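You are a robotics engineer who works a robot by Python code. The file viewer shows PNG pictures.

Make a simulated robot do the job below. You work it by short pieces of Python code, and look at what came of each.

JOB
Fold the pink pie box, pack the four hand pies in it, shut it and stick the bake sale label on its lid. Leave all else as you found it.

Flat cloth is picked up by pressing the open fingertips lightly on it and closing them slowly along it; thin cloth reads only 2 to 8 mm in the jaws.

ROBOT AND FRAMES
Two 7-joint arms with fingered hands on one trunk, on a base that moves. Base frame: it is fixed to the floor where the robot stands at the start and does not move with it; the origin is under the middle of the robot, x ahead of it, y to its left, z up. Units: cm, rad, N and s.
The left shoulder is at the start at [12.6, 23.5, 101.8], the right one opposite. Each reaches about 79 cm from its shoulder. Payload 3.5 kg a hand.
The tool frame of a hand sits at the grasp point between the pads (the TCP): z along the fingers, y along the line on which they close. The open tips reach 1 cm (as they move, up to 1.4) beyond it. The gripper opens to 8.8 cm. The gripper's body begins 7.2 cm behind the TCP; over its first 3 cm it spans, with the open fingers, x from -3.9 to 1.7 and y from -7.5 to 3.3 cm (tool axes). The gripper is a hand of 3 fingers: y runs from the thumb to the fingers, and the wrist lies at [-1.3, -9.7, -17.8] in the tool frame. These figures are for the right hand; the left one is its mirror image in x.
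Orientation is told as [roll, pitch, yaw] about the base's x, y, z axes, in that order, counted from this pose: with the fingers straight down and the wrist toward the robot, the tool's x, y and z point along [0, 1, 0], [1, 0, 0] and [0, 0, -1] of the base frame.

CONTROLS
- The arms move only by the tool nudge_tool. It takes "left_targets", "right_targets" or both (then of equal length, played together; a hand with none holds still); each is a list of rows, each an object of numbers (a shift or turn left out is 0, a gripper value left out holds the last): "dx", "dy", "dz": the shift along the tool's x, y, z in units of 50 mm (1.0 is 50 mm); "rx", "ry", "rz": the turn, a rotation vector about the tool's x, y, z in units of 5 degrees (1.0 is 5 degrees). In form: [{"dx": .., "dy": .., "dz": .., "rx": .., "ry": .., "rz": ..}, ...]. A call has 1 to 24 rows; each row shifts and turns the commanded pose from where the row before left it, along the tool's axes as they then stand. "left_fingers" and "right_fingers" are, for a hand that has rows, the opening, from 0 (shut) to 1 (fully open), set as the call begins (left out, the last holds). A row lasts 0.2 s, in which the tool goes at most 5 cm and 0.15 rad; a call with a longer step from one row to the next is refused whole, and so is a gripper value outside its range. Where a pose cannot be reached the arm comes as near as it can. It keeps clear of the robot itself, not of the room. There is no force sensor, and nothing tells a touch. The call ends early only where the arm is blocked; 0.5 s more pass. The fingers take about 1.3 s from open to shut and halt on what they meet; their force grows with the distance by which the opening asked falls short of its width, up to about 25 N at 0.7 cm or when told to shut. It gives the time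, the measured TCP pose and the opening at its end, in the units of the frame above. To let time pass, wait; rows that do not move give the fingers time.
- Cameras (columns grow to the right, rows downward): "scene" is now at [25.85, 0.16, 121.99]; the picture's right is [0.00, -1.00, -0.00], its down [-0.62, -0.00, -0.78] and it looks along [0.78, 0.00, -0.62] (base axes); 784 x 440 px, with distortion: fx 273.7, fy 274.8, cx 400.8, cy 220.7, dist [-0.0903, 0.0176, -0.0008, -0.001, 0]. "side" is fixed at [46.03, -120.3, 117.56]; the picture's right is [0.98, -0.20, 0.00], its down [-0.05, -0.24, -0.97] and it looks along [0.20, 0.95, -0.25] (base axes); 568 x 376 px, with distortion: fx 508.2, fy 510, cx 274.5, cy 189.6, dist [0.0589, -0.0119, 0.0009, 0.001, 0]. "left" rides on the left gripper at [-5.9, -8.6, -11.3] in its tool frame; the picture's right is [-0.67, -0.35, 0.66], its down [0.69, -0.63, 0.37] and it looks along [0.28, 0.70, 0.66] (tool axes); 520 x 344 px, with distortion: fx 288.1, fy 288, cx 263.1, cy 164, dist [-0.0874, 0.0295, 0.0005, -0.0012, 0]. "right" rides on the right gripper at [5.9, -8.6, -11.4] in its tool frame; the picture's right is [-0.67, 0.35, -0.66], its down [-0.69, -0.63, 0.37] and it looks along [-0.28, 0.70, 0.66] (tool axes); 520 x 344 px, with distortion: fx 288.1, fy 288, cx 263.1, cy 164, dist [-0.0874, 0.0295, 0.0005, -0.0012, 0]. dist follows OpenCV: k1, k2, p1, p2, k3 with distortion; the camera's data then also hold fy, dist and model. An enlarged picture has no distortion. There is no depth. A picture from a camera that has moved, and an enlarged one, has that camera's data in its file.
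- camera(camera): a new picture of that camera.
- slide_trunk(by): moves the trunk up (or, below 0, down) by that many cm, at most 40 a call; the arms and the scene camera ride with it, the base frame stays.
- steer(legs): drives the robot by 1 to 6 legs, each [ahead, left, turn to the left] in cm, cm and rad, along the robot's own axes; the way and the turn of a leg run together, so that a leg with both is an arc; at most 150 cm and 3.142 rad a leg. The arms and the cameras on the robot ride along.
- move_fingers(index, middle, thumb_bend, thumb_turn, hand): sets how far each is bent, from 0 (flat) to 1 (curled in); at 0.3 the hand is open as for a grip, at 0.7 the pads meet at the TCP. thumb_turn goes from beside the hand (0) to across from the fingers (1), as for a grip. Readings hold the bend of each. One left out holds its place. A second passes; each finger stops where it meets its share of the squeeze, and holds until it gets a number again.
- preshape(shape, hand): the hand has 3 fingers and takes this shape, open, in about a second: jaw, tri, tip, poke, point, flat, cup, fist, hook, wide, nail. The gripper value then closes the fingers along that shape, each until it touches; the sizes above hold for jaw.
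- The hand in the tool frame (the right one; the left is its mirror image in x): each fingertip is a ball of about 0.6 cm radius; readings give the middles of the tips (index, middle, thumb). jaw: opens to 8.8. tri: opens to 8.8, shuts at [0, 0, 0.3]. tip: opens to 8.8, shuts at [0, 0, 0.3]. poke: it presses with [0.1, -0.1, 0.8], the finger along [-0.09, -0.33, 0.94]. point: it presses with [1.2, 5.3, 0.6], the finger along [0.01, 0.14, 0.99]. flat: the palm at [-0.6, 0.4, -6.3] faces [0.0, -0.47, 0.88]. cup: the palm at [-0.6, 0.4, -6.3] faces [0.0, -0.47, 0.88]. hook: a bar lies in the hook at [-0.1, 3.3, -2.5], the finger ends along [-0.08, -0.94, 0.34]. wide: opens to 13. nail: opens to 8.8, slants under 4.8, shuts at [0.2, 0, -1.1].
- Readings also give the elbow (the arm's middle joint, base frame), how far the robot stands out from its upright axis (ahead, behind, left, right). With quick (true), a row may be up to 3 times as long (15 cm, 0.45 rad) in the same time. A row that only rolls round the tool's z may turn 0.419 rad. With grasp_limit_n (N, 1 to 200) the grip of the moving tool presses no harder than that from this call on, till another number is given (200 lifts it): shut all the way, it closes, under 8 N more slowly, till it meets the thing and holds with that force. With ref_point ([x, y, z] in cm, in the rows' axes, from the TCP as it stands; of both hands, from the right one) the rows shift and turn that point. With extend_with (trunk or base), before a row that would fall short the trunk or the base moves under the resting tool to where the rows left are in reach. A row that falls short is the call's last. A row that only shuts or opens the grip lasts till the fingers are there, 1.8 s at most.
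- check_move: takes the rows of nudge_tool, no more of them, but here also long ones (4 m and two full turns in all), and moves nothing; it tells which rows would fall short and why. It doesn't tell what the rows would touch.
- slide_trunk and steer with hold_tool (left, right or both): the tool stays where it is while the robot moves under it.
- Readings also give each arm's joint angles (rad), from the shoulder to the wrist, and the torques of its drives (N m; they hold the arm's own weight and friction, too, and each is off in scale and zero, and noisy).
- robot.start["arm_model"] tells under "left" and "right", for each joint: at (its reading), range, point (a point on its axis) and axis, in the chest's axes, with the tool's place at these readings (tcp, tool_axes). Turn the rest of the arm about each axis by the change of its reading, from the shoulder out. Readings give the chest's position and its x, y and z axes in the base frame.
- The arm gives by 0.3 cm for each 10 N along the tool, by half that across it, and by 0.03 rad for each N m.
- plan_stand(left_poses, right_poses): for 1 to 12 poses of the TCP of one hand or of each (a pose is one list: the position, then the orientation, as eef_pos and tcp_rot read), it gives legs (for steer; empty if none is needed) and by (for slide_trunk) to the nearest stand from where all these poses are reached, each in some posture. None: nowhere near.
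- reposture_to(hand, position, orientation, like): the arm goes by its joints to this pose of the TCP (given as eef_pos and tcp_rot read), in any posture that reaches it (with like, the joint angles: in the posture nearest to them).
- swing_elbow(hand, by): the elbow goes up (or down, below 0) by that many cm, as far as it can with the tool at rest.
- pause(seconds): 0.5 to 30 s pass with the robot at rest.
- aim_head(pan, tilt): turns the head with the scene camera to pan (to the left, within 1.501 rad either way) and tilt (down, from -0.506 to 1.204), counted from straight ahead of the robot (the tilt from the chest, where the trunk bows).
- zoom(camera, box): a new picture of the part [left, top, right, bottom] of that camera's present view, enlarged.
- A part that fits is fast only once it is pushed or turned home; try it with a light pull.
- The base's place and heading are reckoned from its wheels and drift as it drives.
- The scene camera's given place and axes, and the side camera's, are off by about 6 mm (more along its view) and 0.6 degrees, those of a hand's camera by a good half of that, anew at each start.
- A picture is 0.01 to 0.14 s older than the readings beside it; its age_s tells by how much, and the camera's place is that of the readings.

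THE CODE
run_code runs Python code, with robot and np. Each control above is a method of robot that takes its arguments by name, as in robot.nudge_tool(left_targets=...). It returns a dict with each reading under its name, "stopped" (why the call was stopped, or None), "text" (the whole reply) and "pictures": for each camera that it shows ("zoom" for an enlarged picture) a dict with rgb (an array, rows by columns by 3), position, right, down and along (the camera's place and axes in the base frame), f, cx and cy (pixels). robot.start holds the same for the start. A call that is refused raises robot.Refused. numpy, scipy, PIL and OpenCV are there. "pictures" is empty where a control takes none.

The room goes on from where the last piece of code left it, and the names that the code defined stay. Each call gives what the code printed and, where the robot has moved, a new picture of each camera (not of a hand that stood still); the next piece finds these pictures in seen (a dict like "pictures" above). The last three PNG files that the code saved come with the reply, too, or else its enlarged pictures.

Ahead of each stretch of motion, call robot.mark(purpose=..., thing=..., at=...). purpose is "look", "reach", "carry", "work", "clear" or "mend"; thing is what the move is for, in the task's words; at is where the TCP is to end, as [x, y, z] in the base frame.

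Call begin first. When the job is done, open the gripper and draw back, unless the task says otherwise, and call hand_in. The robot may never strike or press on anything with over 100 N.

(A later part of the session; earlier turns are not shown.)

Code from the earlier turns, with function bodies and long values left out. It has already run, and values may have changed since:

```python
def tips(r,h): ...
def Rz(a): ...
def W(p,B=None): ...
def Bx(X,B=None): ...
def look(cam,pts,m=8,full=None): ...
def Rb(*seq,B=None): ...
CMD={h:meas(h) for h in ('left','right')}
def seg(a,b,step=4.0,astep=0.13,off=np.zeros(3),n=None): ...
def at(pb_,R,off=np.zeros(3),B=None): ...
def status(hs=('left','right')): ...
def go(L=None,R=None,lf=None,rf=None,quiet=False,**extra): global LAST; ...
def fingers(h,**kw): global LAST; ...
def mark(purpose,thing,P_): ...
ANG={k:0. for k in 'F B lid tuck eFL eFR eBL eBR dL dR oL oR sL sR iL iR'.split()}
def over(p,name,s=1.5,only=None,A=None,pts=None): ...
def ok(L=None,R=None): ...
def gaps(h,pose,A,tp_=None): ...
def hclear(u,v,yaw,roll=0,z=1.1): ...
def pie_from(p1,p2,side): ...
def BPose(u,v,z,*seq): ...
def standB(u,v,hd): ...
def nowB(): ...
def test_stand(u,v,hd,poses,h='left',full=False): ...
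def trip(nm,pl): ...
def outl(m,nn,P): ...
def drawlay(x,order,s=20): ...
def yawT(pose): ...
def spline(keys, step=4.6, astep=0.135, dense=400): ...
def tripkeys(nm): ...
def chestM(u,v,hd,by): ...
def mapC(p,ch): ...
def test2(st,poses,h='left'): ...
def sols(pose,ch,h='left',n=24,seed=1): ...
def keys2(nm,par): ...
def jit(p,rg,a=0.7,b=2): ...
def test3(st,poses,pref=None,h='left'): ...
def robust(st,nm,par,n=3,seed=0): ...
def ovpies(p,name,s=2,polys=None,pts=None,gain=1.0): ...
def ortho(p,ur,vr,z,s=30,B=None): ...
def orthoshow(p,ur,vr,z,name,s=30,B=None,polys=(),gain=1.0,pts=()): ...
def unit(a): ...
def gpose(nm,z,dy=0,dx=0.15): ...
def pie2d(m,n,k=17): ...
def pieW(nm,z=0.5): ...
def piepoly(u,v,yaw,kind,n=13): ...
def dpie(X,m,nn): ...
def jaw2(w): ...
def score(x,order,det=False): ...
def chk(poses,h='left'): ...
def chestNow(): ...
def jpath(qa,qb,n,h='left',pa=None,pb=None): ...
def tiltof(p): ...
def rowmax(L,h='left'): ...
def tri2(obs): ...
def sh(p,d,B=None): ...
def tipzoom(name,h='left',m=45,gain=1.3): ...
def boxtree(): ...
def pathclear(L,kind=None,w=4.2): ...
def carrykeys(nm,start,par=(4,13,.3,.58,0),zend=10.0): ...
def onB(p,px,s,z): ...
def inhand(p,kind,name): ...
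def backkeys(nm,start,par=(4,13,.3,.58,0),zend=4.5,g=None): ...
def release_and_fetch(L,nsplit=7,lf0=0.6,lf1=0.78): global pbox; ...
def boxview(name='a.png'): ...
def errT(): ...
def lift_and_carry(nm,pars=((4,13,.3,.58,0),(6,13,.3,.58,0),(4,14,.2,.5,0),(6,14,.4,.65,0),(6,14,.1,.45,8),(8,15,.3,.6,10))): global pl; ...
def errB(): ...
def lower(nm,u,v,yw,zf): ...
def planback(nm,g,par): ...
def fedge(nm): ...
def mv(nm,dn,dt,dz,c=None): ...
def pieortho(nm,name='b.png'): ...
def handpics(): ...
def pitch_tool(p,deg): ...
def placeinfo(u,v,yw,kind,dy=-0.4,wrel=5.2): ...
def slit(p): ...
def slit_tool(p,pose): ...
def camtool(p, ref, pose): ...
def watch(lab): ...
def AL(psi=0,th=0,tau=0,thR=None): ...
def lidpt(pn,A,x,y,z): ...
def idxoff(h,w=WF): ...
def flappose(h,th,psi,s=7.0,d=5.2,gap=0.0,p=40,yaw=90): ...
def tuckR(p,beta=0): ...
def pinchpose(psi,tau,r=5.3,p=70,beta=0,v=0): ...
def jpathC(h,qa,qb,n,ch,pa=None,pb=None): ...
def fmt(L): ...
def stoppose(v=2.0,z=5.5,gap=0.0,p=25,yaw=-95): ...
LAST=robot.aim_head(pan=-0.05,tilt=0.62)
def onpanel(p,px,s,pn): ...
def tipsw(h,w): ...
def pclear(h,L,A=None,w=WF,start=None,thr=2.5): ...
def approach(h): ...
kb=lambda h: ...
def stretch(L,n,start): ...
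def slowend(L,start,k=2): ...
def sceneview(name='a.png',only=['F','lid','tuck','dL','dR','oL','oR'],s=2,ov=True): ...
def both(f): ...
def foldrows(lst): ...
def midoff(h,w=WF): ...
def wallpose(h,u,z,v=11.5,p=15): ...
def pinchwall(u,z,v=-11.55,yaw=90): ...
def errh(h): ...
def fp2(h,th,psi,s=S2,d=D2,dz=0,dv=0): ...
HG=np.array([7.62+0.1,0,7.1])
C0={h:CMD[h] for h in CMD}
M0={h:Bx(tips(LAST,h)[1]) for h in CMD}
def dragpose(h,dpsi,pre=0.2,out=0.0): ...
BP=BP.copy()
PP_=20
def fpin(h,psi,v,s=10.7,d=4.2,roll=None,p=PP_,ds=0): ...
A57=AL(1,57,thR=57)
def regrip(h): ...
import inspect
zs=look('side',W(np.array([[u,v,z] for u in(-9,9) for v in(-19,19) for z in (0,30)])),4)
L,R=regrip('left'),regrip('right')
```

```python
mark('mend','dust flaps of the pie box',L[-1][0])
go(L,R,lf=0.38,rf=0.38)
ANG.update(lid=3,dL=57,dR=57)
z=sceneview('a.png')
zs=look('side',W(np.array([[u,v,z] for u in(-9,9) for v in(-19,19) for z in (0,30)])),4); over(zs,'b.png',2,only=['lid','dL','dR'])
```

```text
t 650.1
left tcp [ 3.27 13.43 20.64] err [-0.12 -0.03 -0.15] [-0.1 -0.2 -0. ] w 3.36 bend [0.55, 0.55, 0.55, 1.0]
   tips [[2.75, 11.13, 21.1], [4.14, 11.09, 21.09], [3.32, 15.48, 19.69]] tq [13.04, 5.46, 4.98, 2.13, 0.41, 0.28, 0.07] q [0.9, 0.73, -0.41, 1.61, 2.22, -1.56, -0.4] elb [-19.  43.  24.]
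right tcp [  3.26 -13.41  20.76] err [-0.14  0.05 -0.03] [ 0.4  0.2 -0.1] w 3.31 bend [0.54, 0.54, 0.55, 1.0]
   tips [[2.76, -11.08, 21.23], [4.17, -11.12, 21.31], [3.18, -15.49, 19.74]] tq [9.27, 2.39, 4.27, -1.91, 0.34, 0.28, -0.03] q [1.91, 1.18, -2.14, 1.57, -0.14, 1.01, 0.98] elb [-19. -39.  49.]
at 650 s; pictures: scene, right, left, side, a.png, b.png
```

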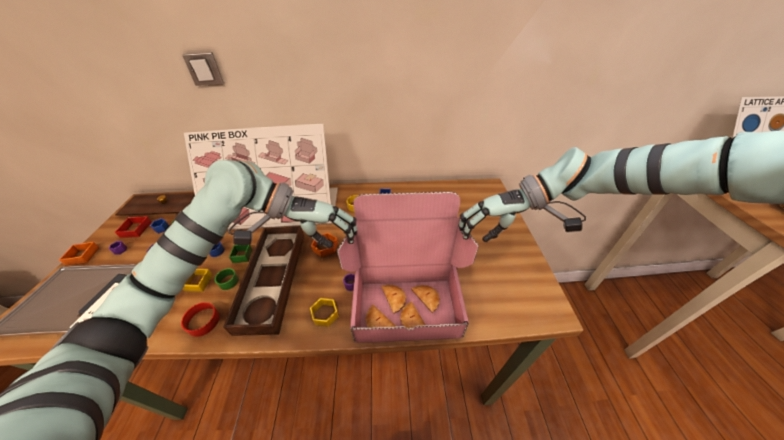

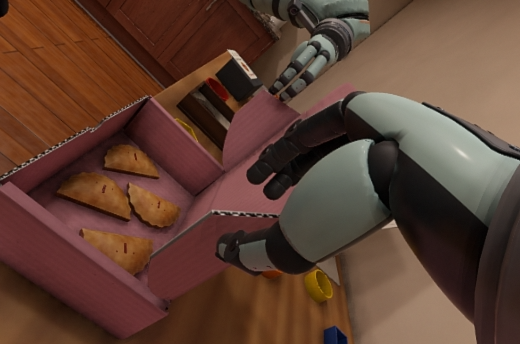

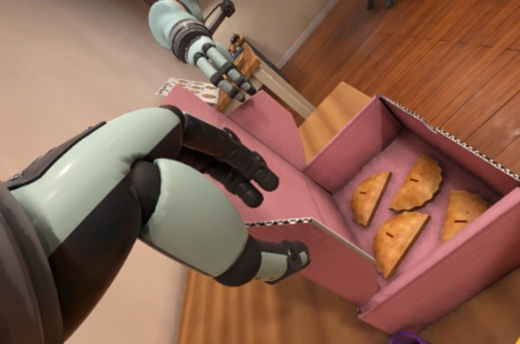

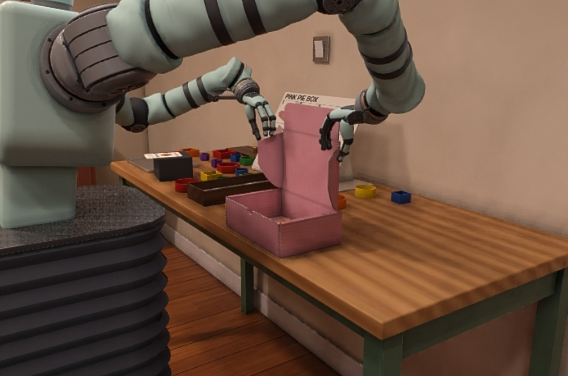

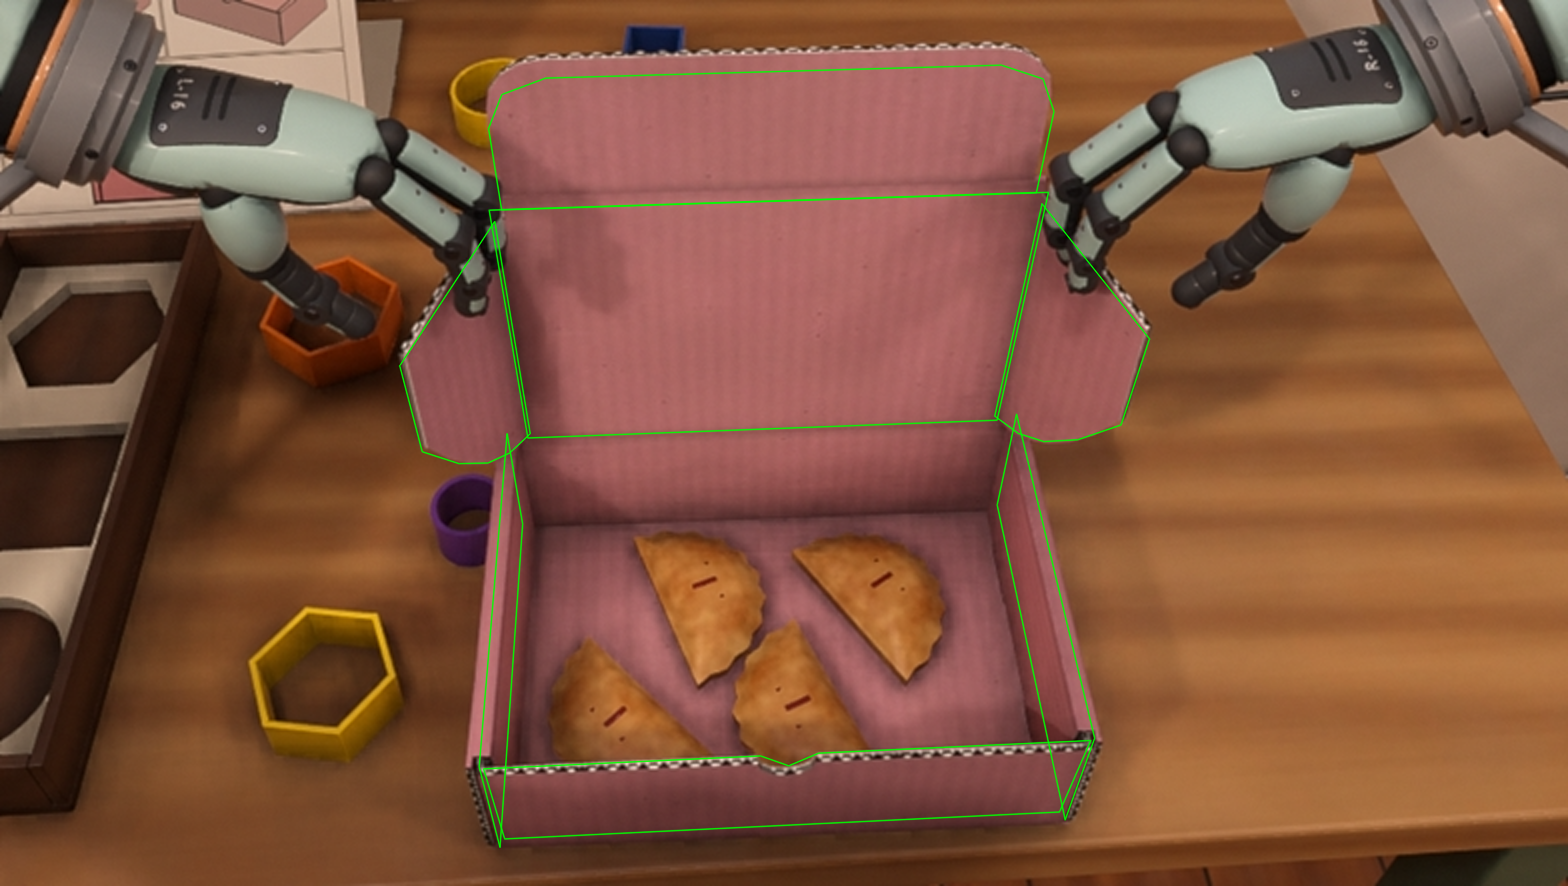

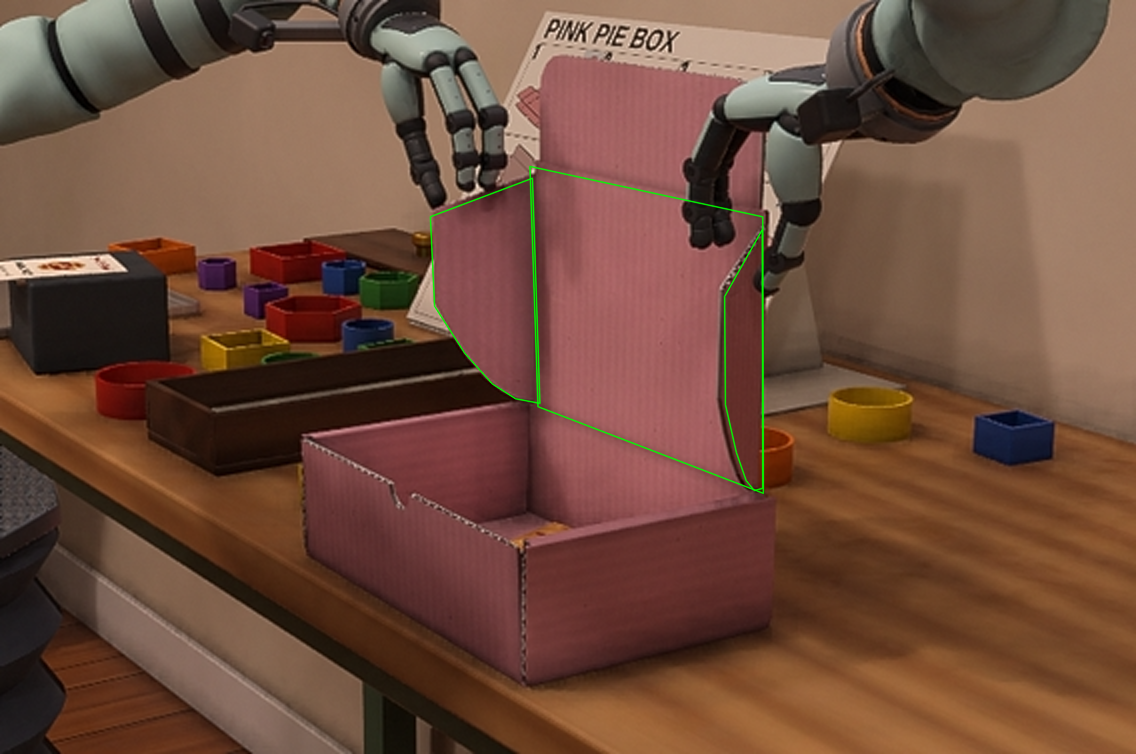

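```python
ANG.update(lid=0.5)
def p1(h): return spline([CMD[h],fpin(h,0.5,13.35,ds=0.6),fpin(h,0.5,13.0),fpin(h,0.5,11.6)],step=1.2)
L,R=p1('left'),p1('right')
print([Bx(p[0]).round(2).tolist() for p in L])
if ok(L,R):
    mark('reach','dust flaps of the pie box',L[-1][0])
    go(L,R,quiet=True)
    L,R=[seg(CMD[h],fpin(h,0.5,10.3),n=3) for h in('left','right')]
    L+= [L[-1]]*2; R+=[R[-1]]*2
    mark('work','dust flaps of the pie box',L[-1][0])
    go(L,R,lf=0.0,rf=0.0)
ANG.update(lid=0.5,dL=95,dR=95)
z=sceneview('a.png')
zs=look('side',W(np.array([[u,v,z] for u in(-9,9) for v in(-19,19) for z in (0,30)])),4); over(zs,'b.png',2,only=['lid','dL','dR'])
```

```text
[[3.44, 13.48, 19.72], [3.52, 13.45, 18.65], [3.52, 12.78, 18.03], [3.52, 11.7, 18.03]]
check n=4: every row is in reach
t 653.5
left tcp [ 3.49 10.37 18.01] err [-0.03 -0.03 -0.02] [ 0.  -0.2 -0. ] w 1.28 bend [0.68, 0.71, 0.55, 1.0]
   tips [[2.94, 9.51, 18.05], [4.36, 10.02, 17.72], [3.48, 12.48, 16.94]] tq [12.56, 5.06, 4.74, 2.64, 0.42, 0.4, 0.1] q [0.89, 0.65, -0.46, 1.58, 2.13, -1.51, -0.42] elb [-18.  41.  23.]
right tcp [  3.6  -10.45  18.13] err [ 0.08 -0.05  0.1 ] [-0.2 -0.2 -0.1] w 0.98 bend [0.7, 0.7, 0.55, 1.0]
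   tips [[3.1, -10.09, 17.87], [4.49, -9.88, 17.89], [3.59, -12.61, 16.98]] tq [9.0, 2.63, 4.46, -1.62, 0.34, 0.3, -0.04] q [1.85, 1.1, -2.11, 1.57, -0.09, 0.9, 1.0] elb [-17. -37.  47.]
at 654 s; pictures: scene, right, left, side, a.png, b.png
```

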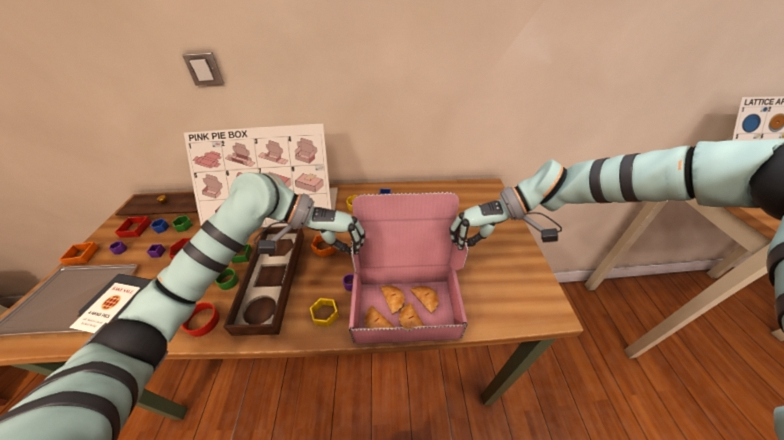

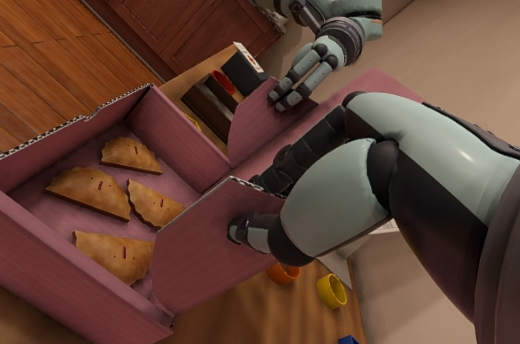

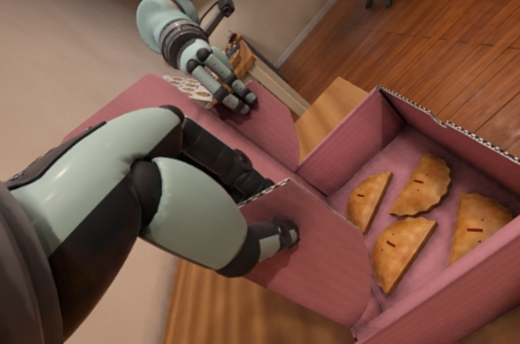

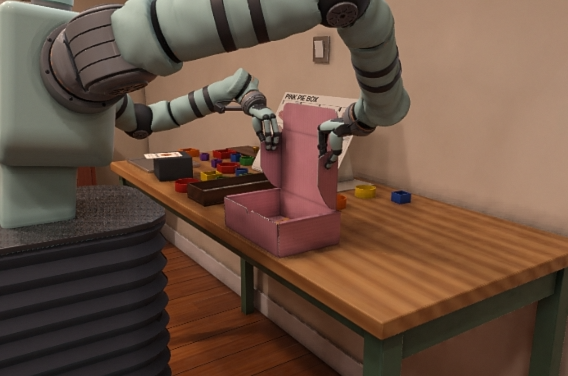

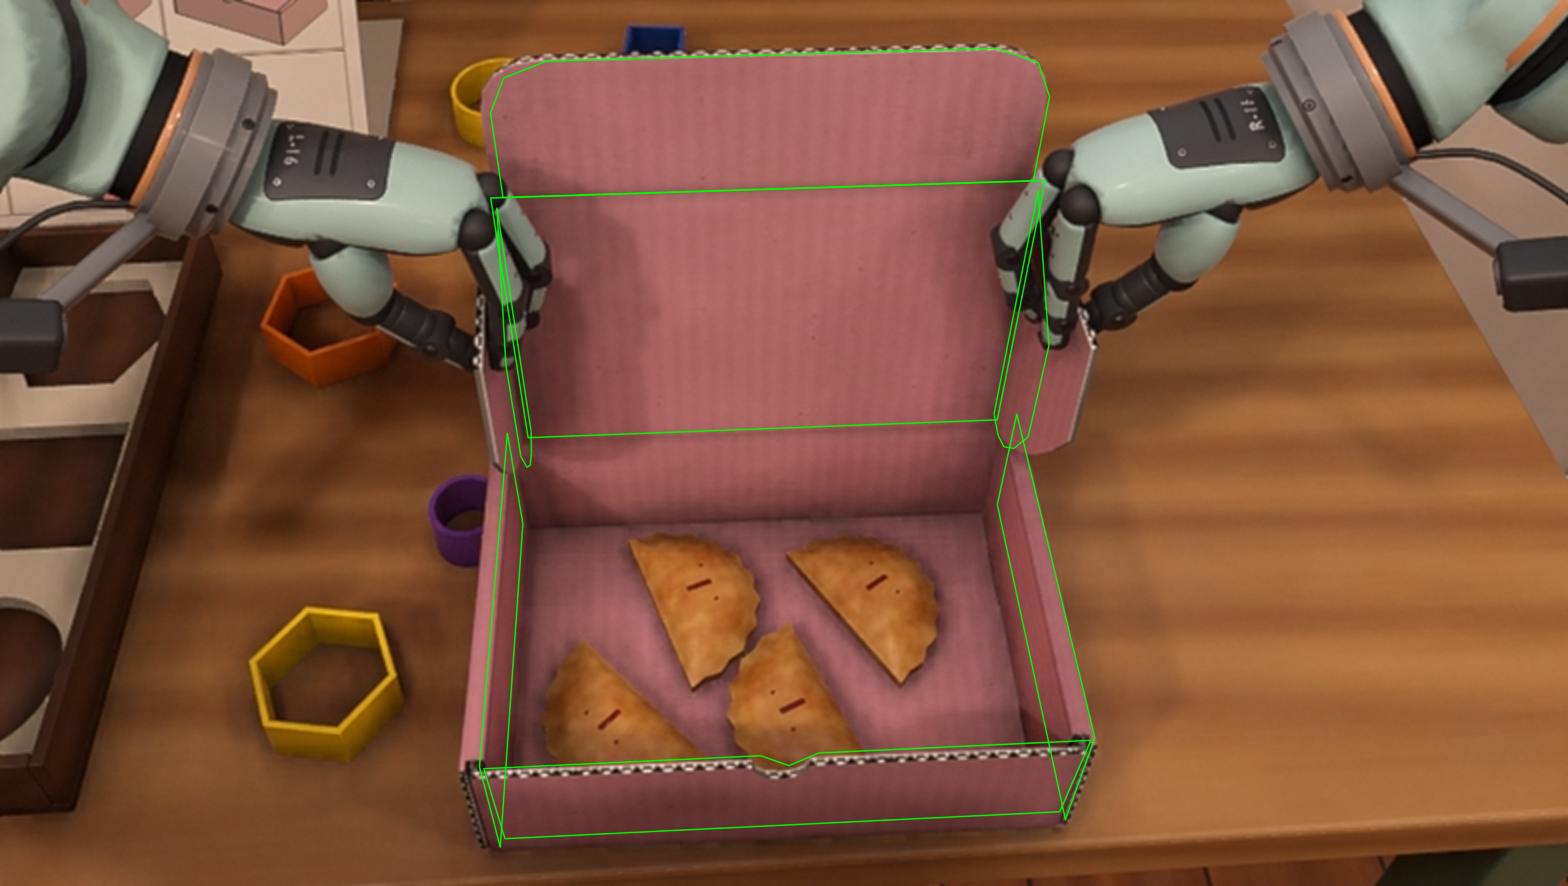

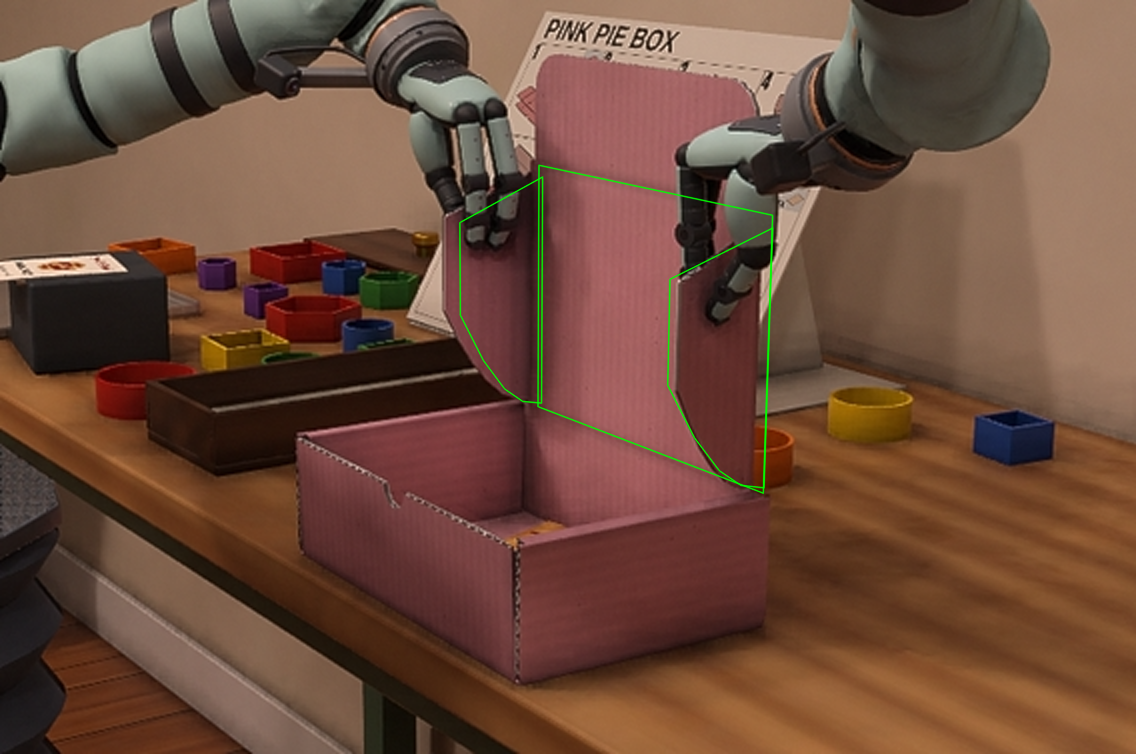

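```python
r=robot.camera(camera='right')
for h in('left','right'): print(h,r[h+'_width'],r[h+'_bend'],Bx(tips(r,h)).round(2).tolist())
print(r['time'])
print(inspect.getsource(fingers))
z=sceneview('a.png')
```

```text
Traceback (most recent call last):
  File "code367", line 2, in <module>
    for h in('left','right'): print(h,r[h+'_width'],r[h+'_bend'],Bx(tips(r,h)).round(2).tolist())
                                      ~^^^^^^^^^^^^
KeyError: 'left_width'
at 654 s; pictures: none, as the robot has not moved
```

```python
print(r.keys()); print(r['text'][:600])
z=sceneview('a.png')
```

```text
dict_keys(['stopped', 'text', 'taken', 'pictures'])
taken
at 654 s; pictures: a.png
```

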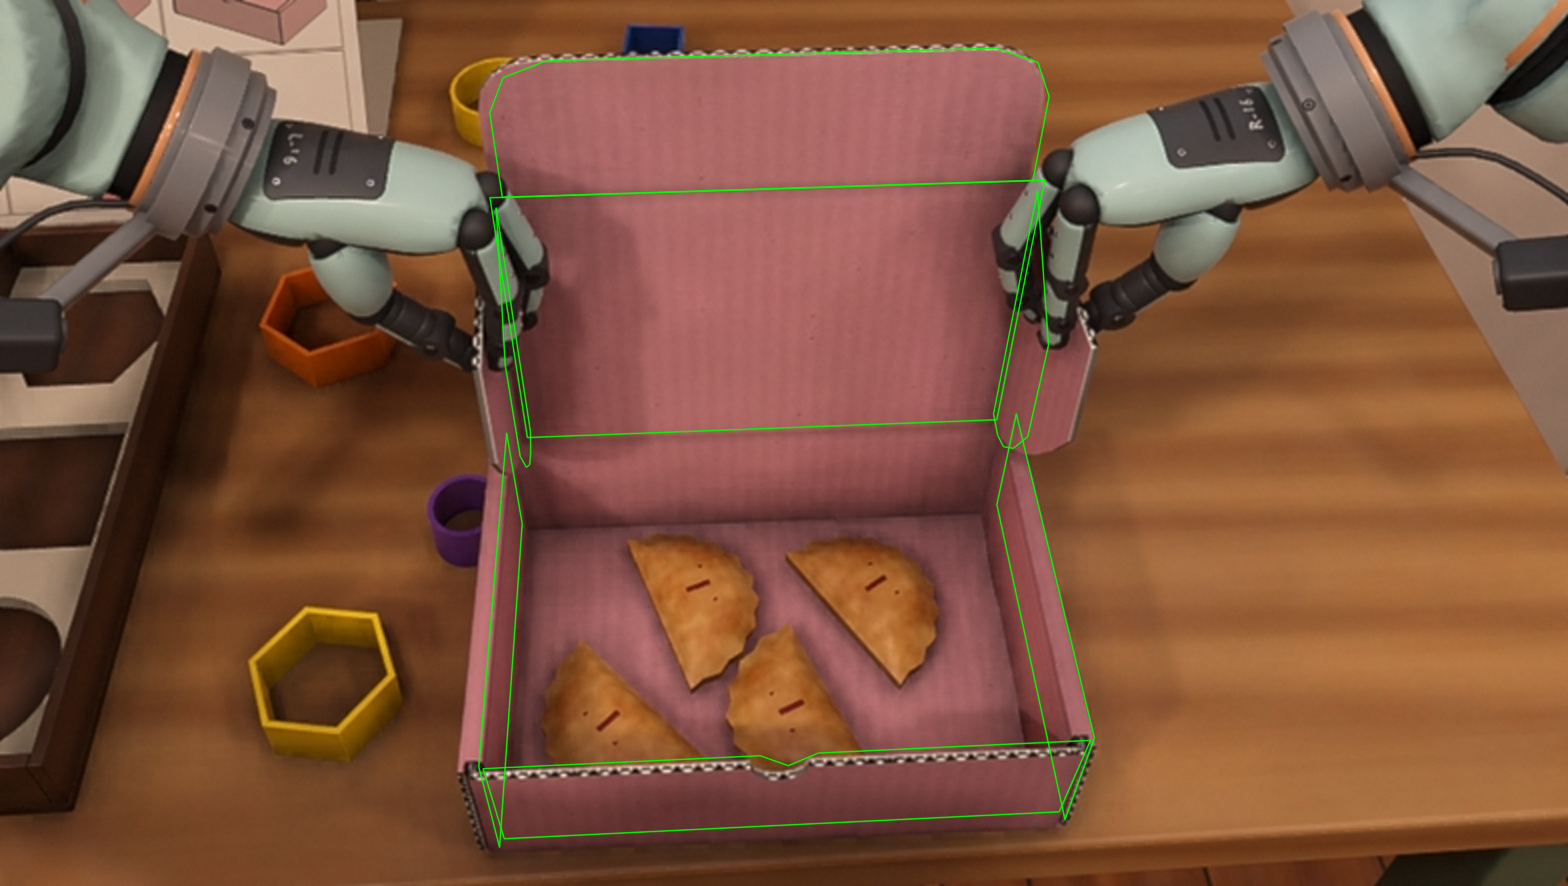

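```python
mark('work','dust flaps of the pie box',CMD['right'][0])
fingers('left',thumb_bend=0.78)
fingers('right',thumb_bend=0.78)
status()
z=sceneview('a.png')
zs=look('side',W(np.array([[u,v,z] for u in(-9,9) for v in(-19,19) for z in (0,30)])),4); over(zs,'b.png',2,only=['lid','dL','dR'])
```

```text
left [0.73, 0.72, 0.7, 1.0] [[-0.37, -0.31, 0.16], [0.83, -0.25, 0.34], [0.03, -1.34, 0.41]] None
right [0.73, 0.73, 0.7, 1.0] [[0.56, -0.55, 0.09], [-0.83, -0.14, 0.27], [-0.23, -1.49, 0.35]] None
left tcp [ 3.5  10.45 18.17] err [-0.02  0.05  0.14] [ 0.1 -0.2  0.1] w 0.02 bend [0.73, 0.72, 0.7, 1.0]
   tips [[3.13, 10.69, 17.91], [4.33, 10.57, 17.78], [3.54, 11.57, 17.33]] tq [11.35, 5.26, 3.9, 1.69, -0.18, 0.17, 0.0] q [0.9, 0.65, -0.46, 1.58, 2.13, -1.52, -0.42] elb [-19.  41.  23.]
right tcp [  3.43 -10.59  18.24] err [-0.09 -0.19  0.21] [-0.5 -0.3 -0.1] w 0.0 bend [0.73, 0.73, 0.7, 1.0]
   tips [[2.87, -11.08, 17.96], [4.26, -10.63, 17.95], [3.67, -11.88, 17.41]] tq [8.75, 2.37, 4.12, -1.39, 0.31, 0.09, -0.08] q [1.85, 1.09, -2.11, 1.56, -0.1, 0.9, 1.0] elb [-17. -37.  47.]
at 656 s; pictures: scene, side, a.png, b.png
```

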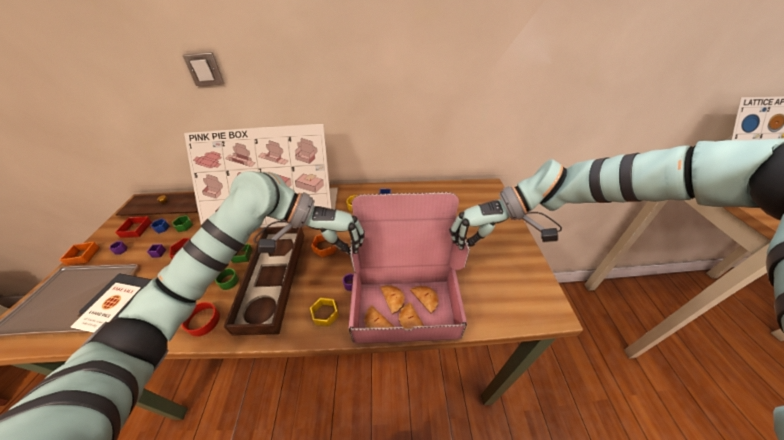

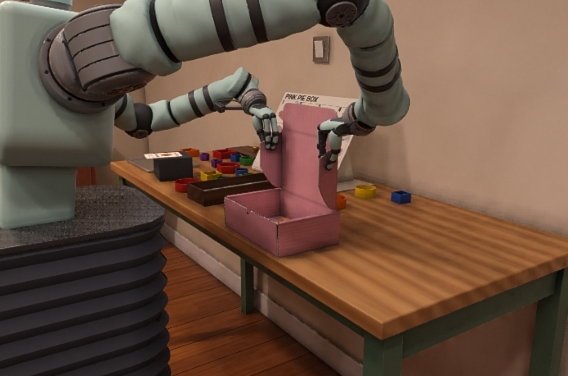

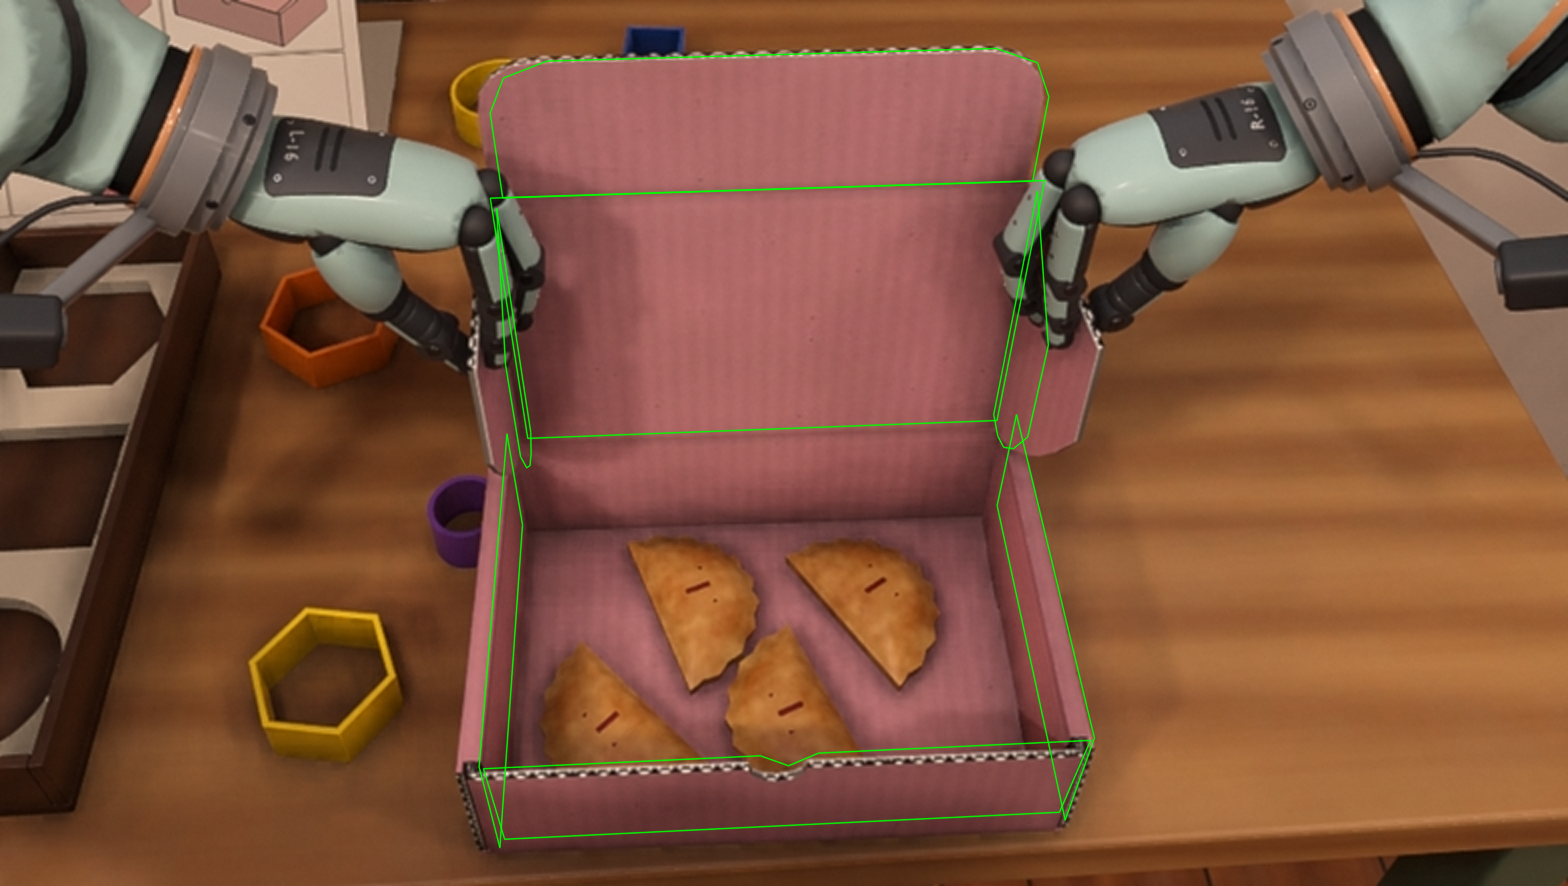

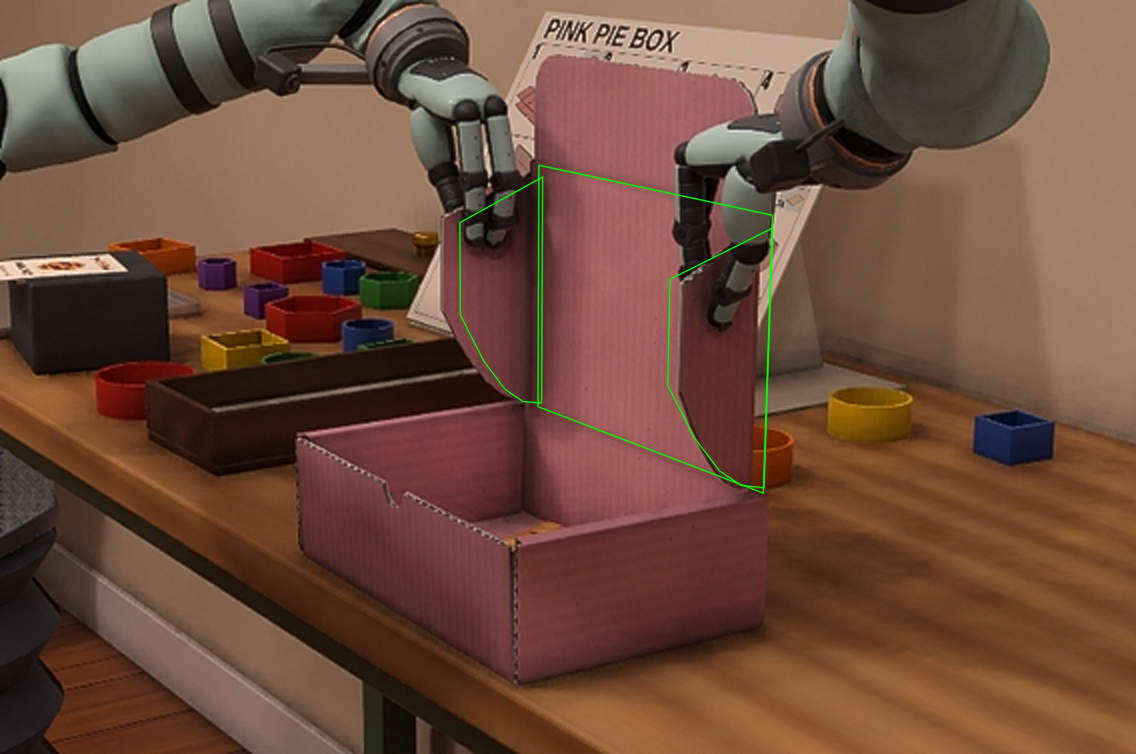

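```python
VL,VR=9.15,9.15
L=[fpin('left',0.5,9.9),fpin('left',1.5,9.45),fpin('left',4,VL),fpin('left',8,VL)]
R=[fpin('right',0.5,9.9),fpin('right',1.5,9.45),fpin('right',4,VR),fpin('right',8,VR)]
if ok(L,R):
    mark('work','lid of the pie box',R[-1][0]); go(L,R)
ANG.update(lid=8,dL=95,dR=95)
z=sceneview('a.png')
zs=look('side',W(np.array([[u,v,z] for u in(-9,9) for v in(-19,19) for z in (0,30)])),4); over(zs,'b.png',2,only=['lid','dL','dR','oR','F'])
```

```text
check n=4: every row is in reach
t 657.4
left tcp [ 2.18  9.31 17.58] err [0.06 0.06 0.19] [ 0.3 -0.2  0.4] w 0.02 bend [0.73, 0.73, 0.7, 1.0]
   tips [[1.83, 9.5, 17.31], [3.15, 9.71, 17.33], [2.11, 10.67, 16.63]] tq [11.74, 3.24, 3.99, 2.56, 0.51, 0.45, 0.04] q [0.82, 0.64, -0.44, 1.72, 1.97, -1.43, -0.45] elb [-20.  41.  21.]
right tcp [ 1.88 -9.43 17.6 ] err [-0.24 -0.17  0.21] [-0.2  0.  -0.1] w 0.0 bend [0.73, 0.73, 0.7, 1.0]
   tips [[1.4, -9.81, 17.3], [2.74, -9.86, 17.57], [1.97, -10.84, 16.71]] tq [8.12, 1.15, 4.48, -1.0, 0.3, 0.3, -0.05] q [1.83, 1.16, -2.06, 1.72, -0.06, 0.69, 0.95] elb [-18. -39.  47.]
at 657 s; pictures: scene, right, left, side, a.png, b.png
```

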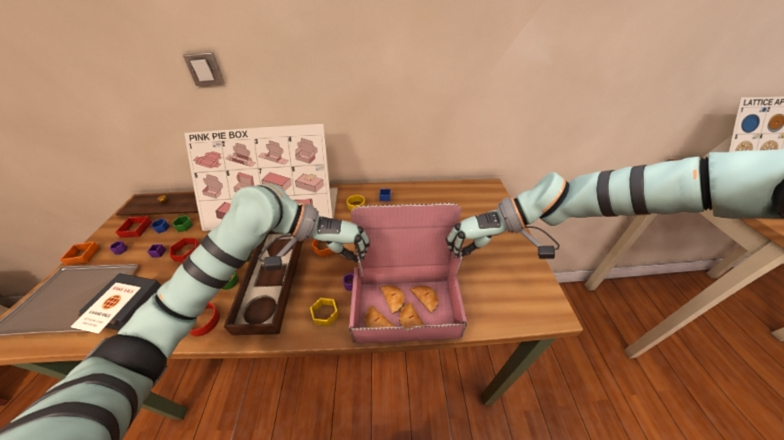

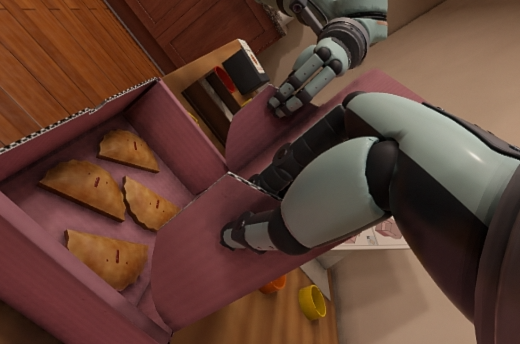

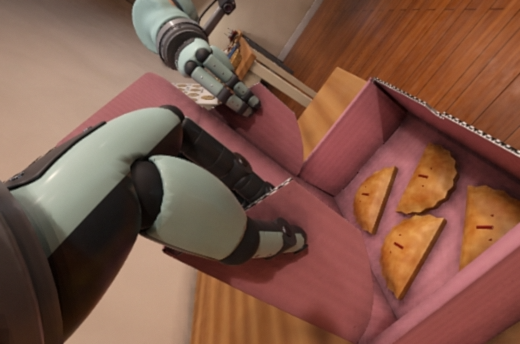

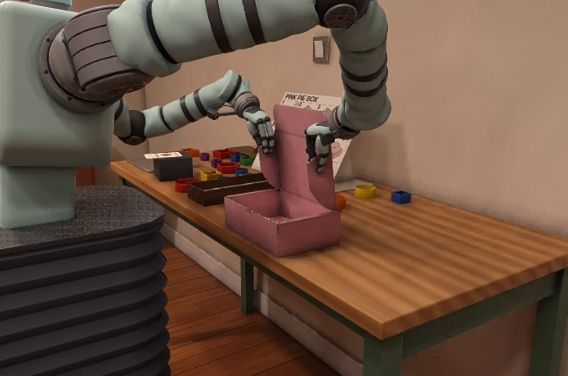

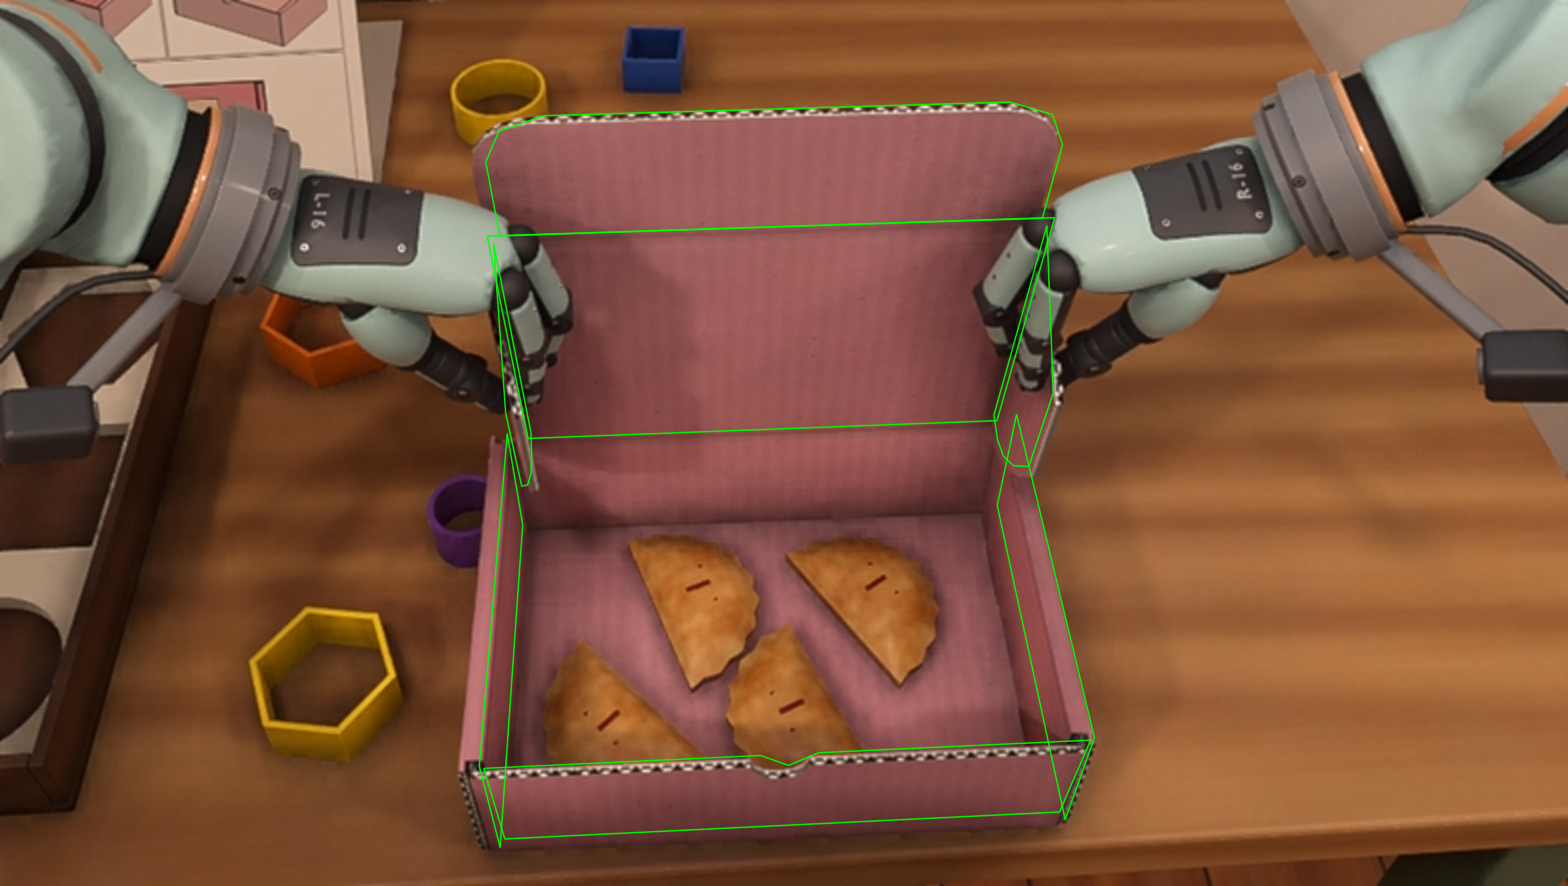

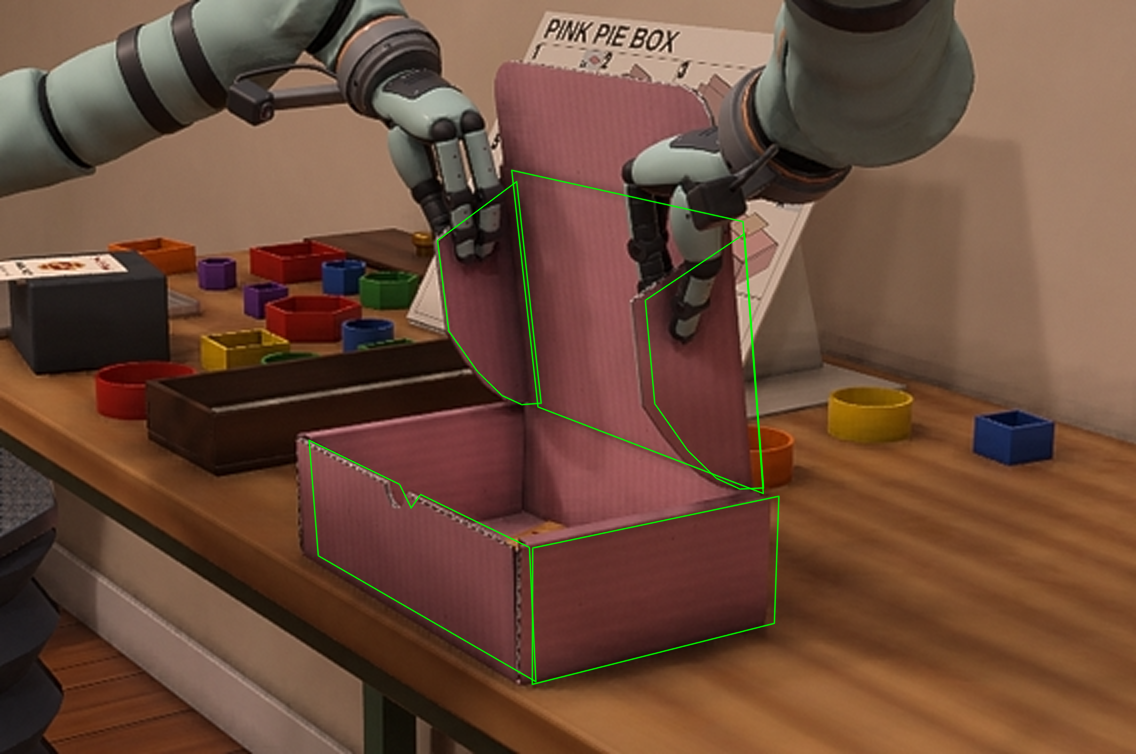

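```python
VL,VR=9.2,8.7
L=[fpin('left',p,VL) for p in (10,14,19,24,29,33)]
R=[fpin('right',10,8.8)]+[fpin('right',p,VR) for p in (14,19,24,29,33)]
if ok(L,R):
    mark('work','lid of the pie box',R[-1][0]); go(L,R)
ANG.update(lid=33,dL=97,dR=97)
z=sceneview('a.png')
zs=look('side',W(np.array([[u,v,z] for u in(-9,9) for v in(-19,19) for z in (0,30)])),4); over(zs,'b.png',2,only=['lid','dL','dR','oR','F'])
```

```text
check n=6: every row is in reach
t 659.0
left tcp [-1.66  9.43 14.05] err [ 0.06  0.13 -0.  ] [ 0.2 -0.1  0.4] w 0.02 bend [0.73, 0.73, 0.7, 1.0]
   tips [[-1.91, 9.68, 13.64], [-0.8, 9.82, 14.32], [-1.32, 10.79, 13.16]] tq [7.82, 3.3, 2.54, 3.51, 0.49, 0.31, 0.16] q [0.48, 0.57, -0.37, 2.06, 1.55, -1.24, -0.75] elb [-28.  42.  14.]
right tcp [-1.85 -8.8  14.13] err [-0.13  0.    0.08] [-0.3  0.  -0.2] w 0.0 bend [0.73, 0.74, 0.7, 1.0]
   tips [[-2.15, -9.24, 13.62], [-1.15, -9.3, 14.42], [-1.14, -10.23, 13.17]] tq [6.47, 3.29, 4.91, 1.12, 0.17, 0.28, -0.07] q [1.41, 1.33, -1.7, 2.08, 0.01, 0.16, 0.58] elb [-23. -44.  41.]
at 659 s; pictures: scene, right, left, side, a.png, b.png
```

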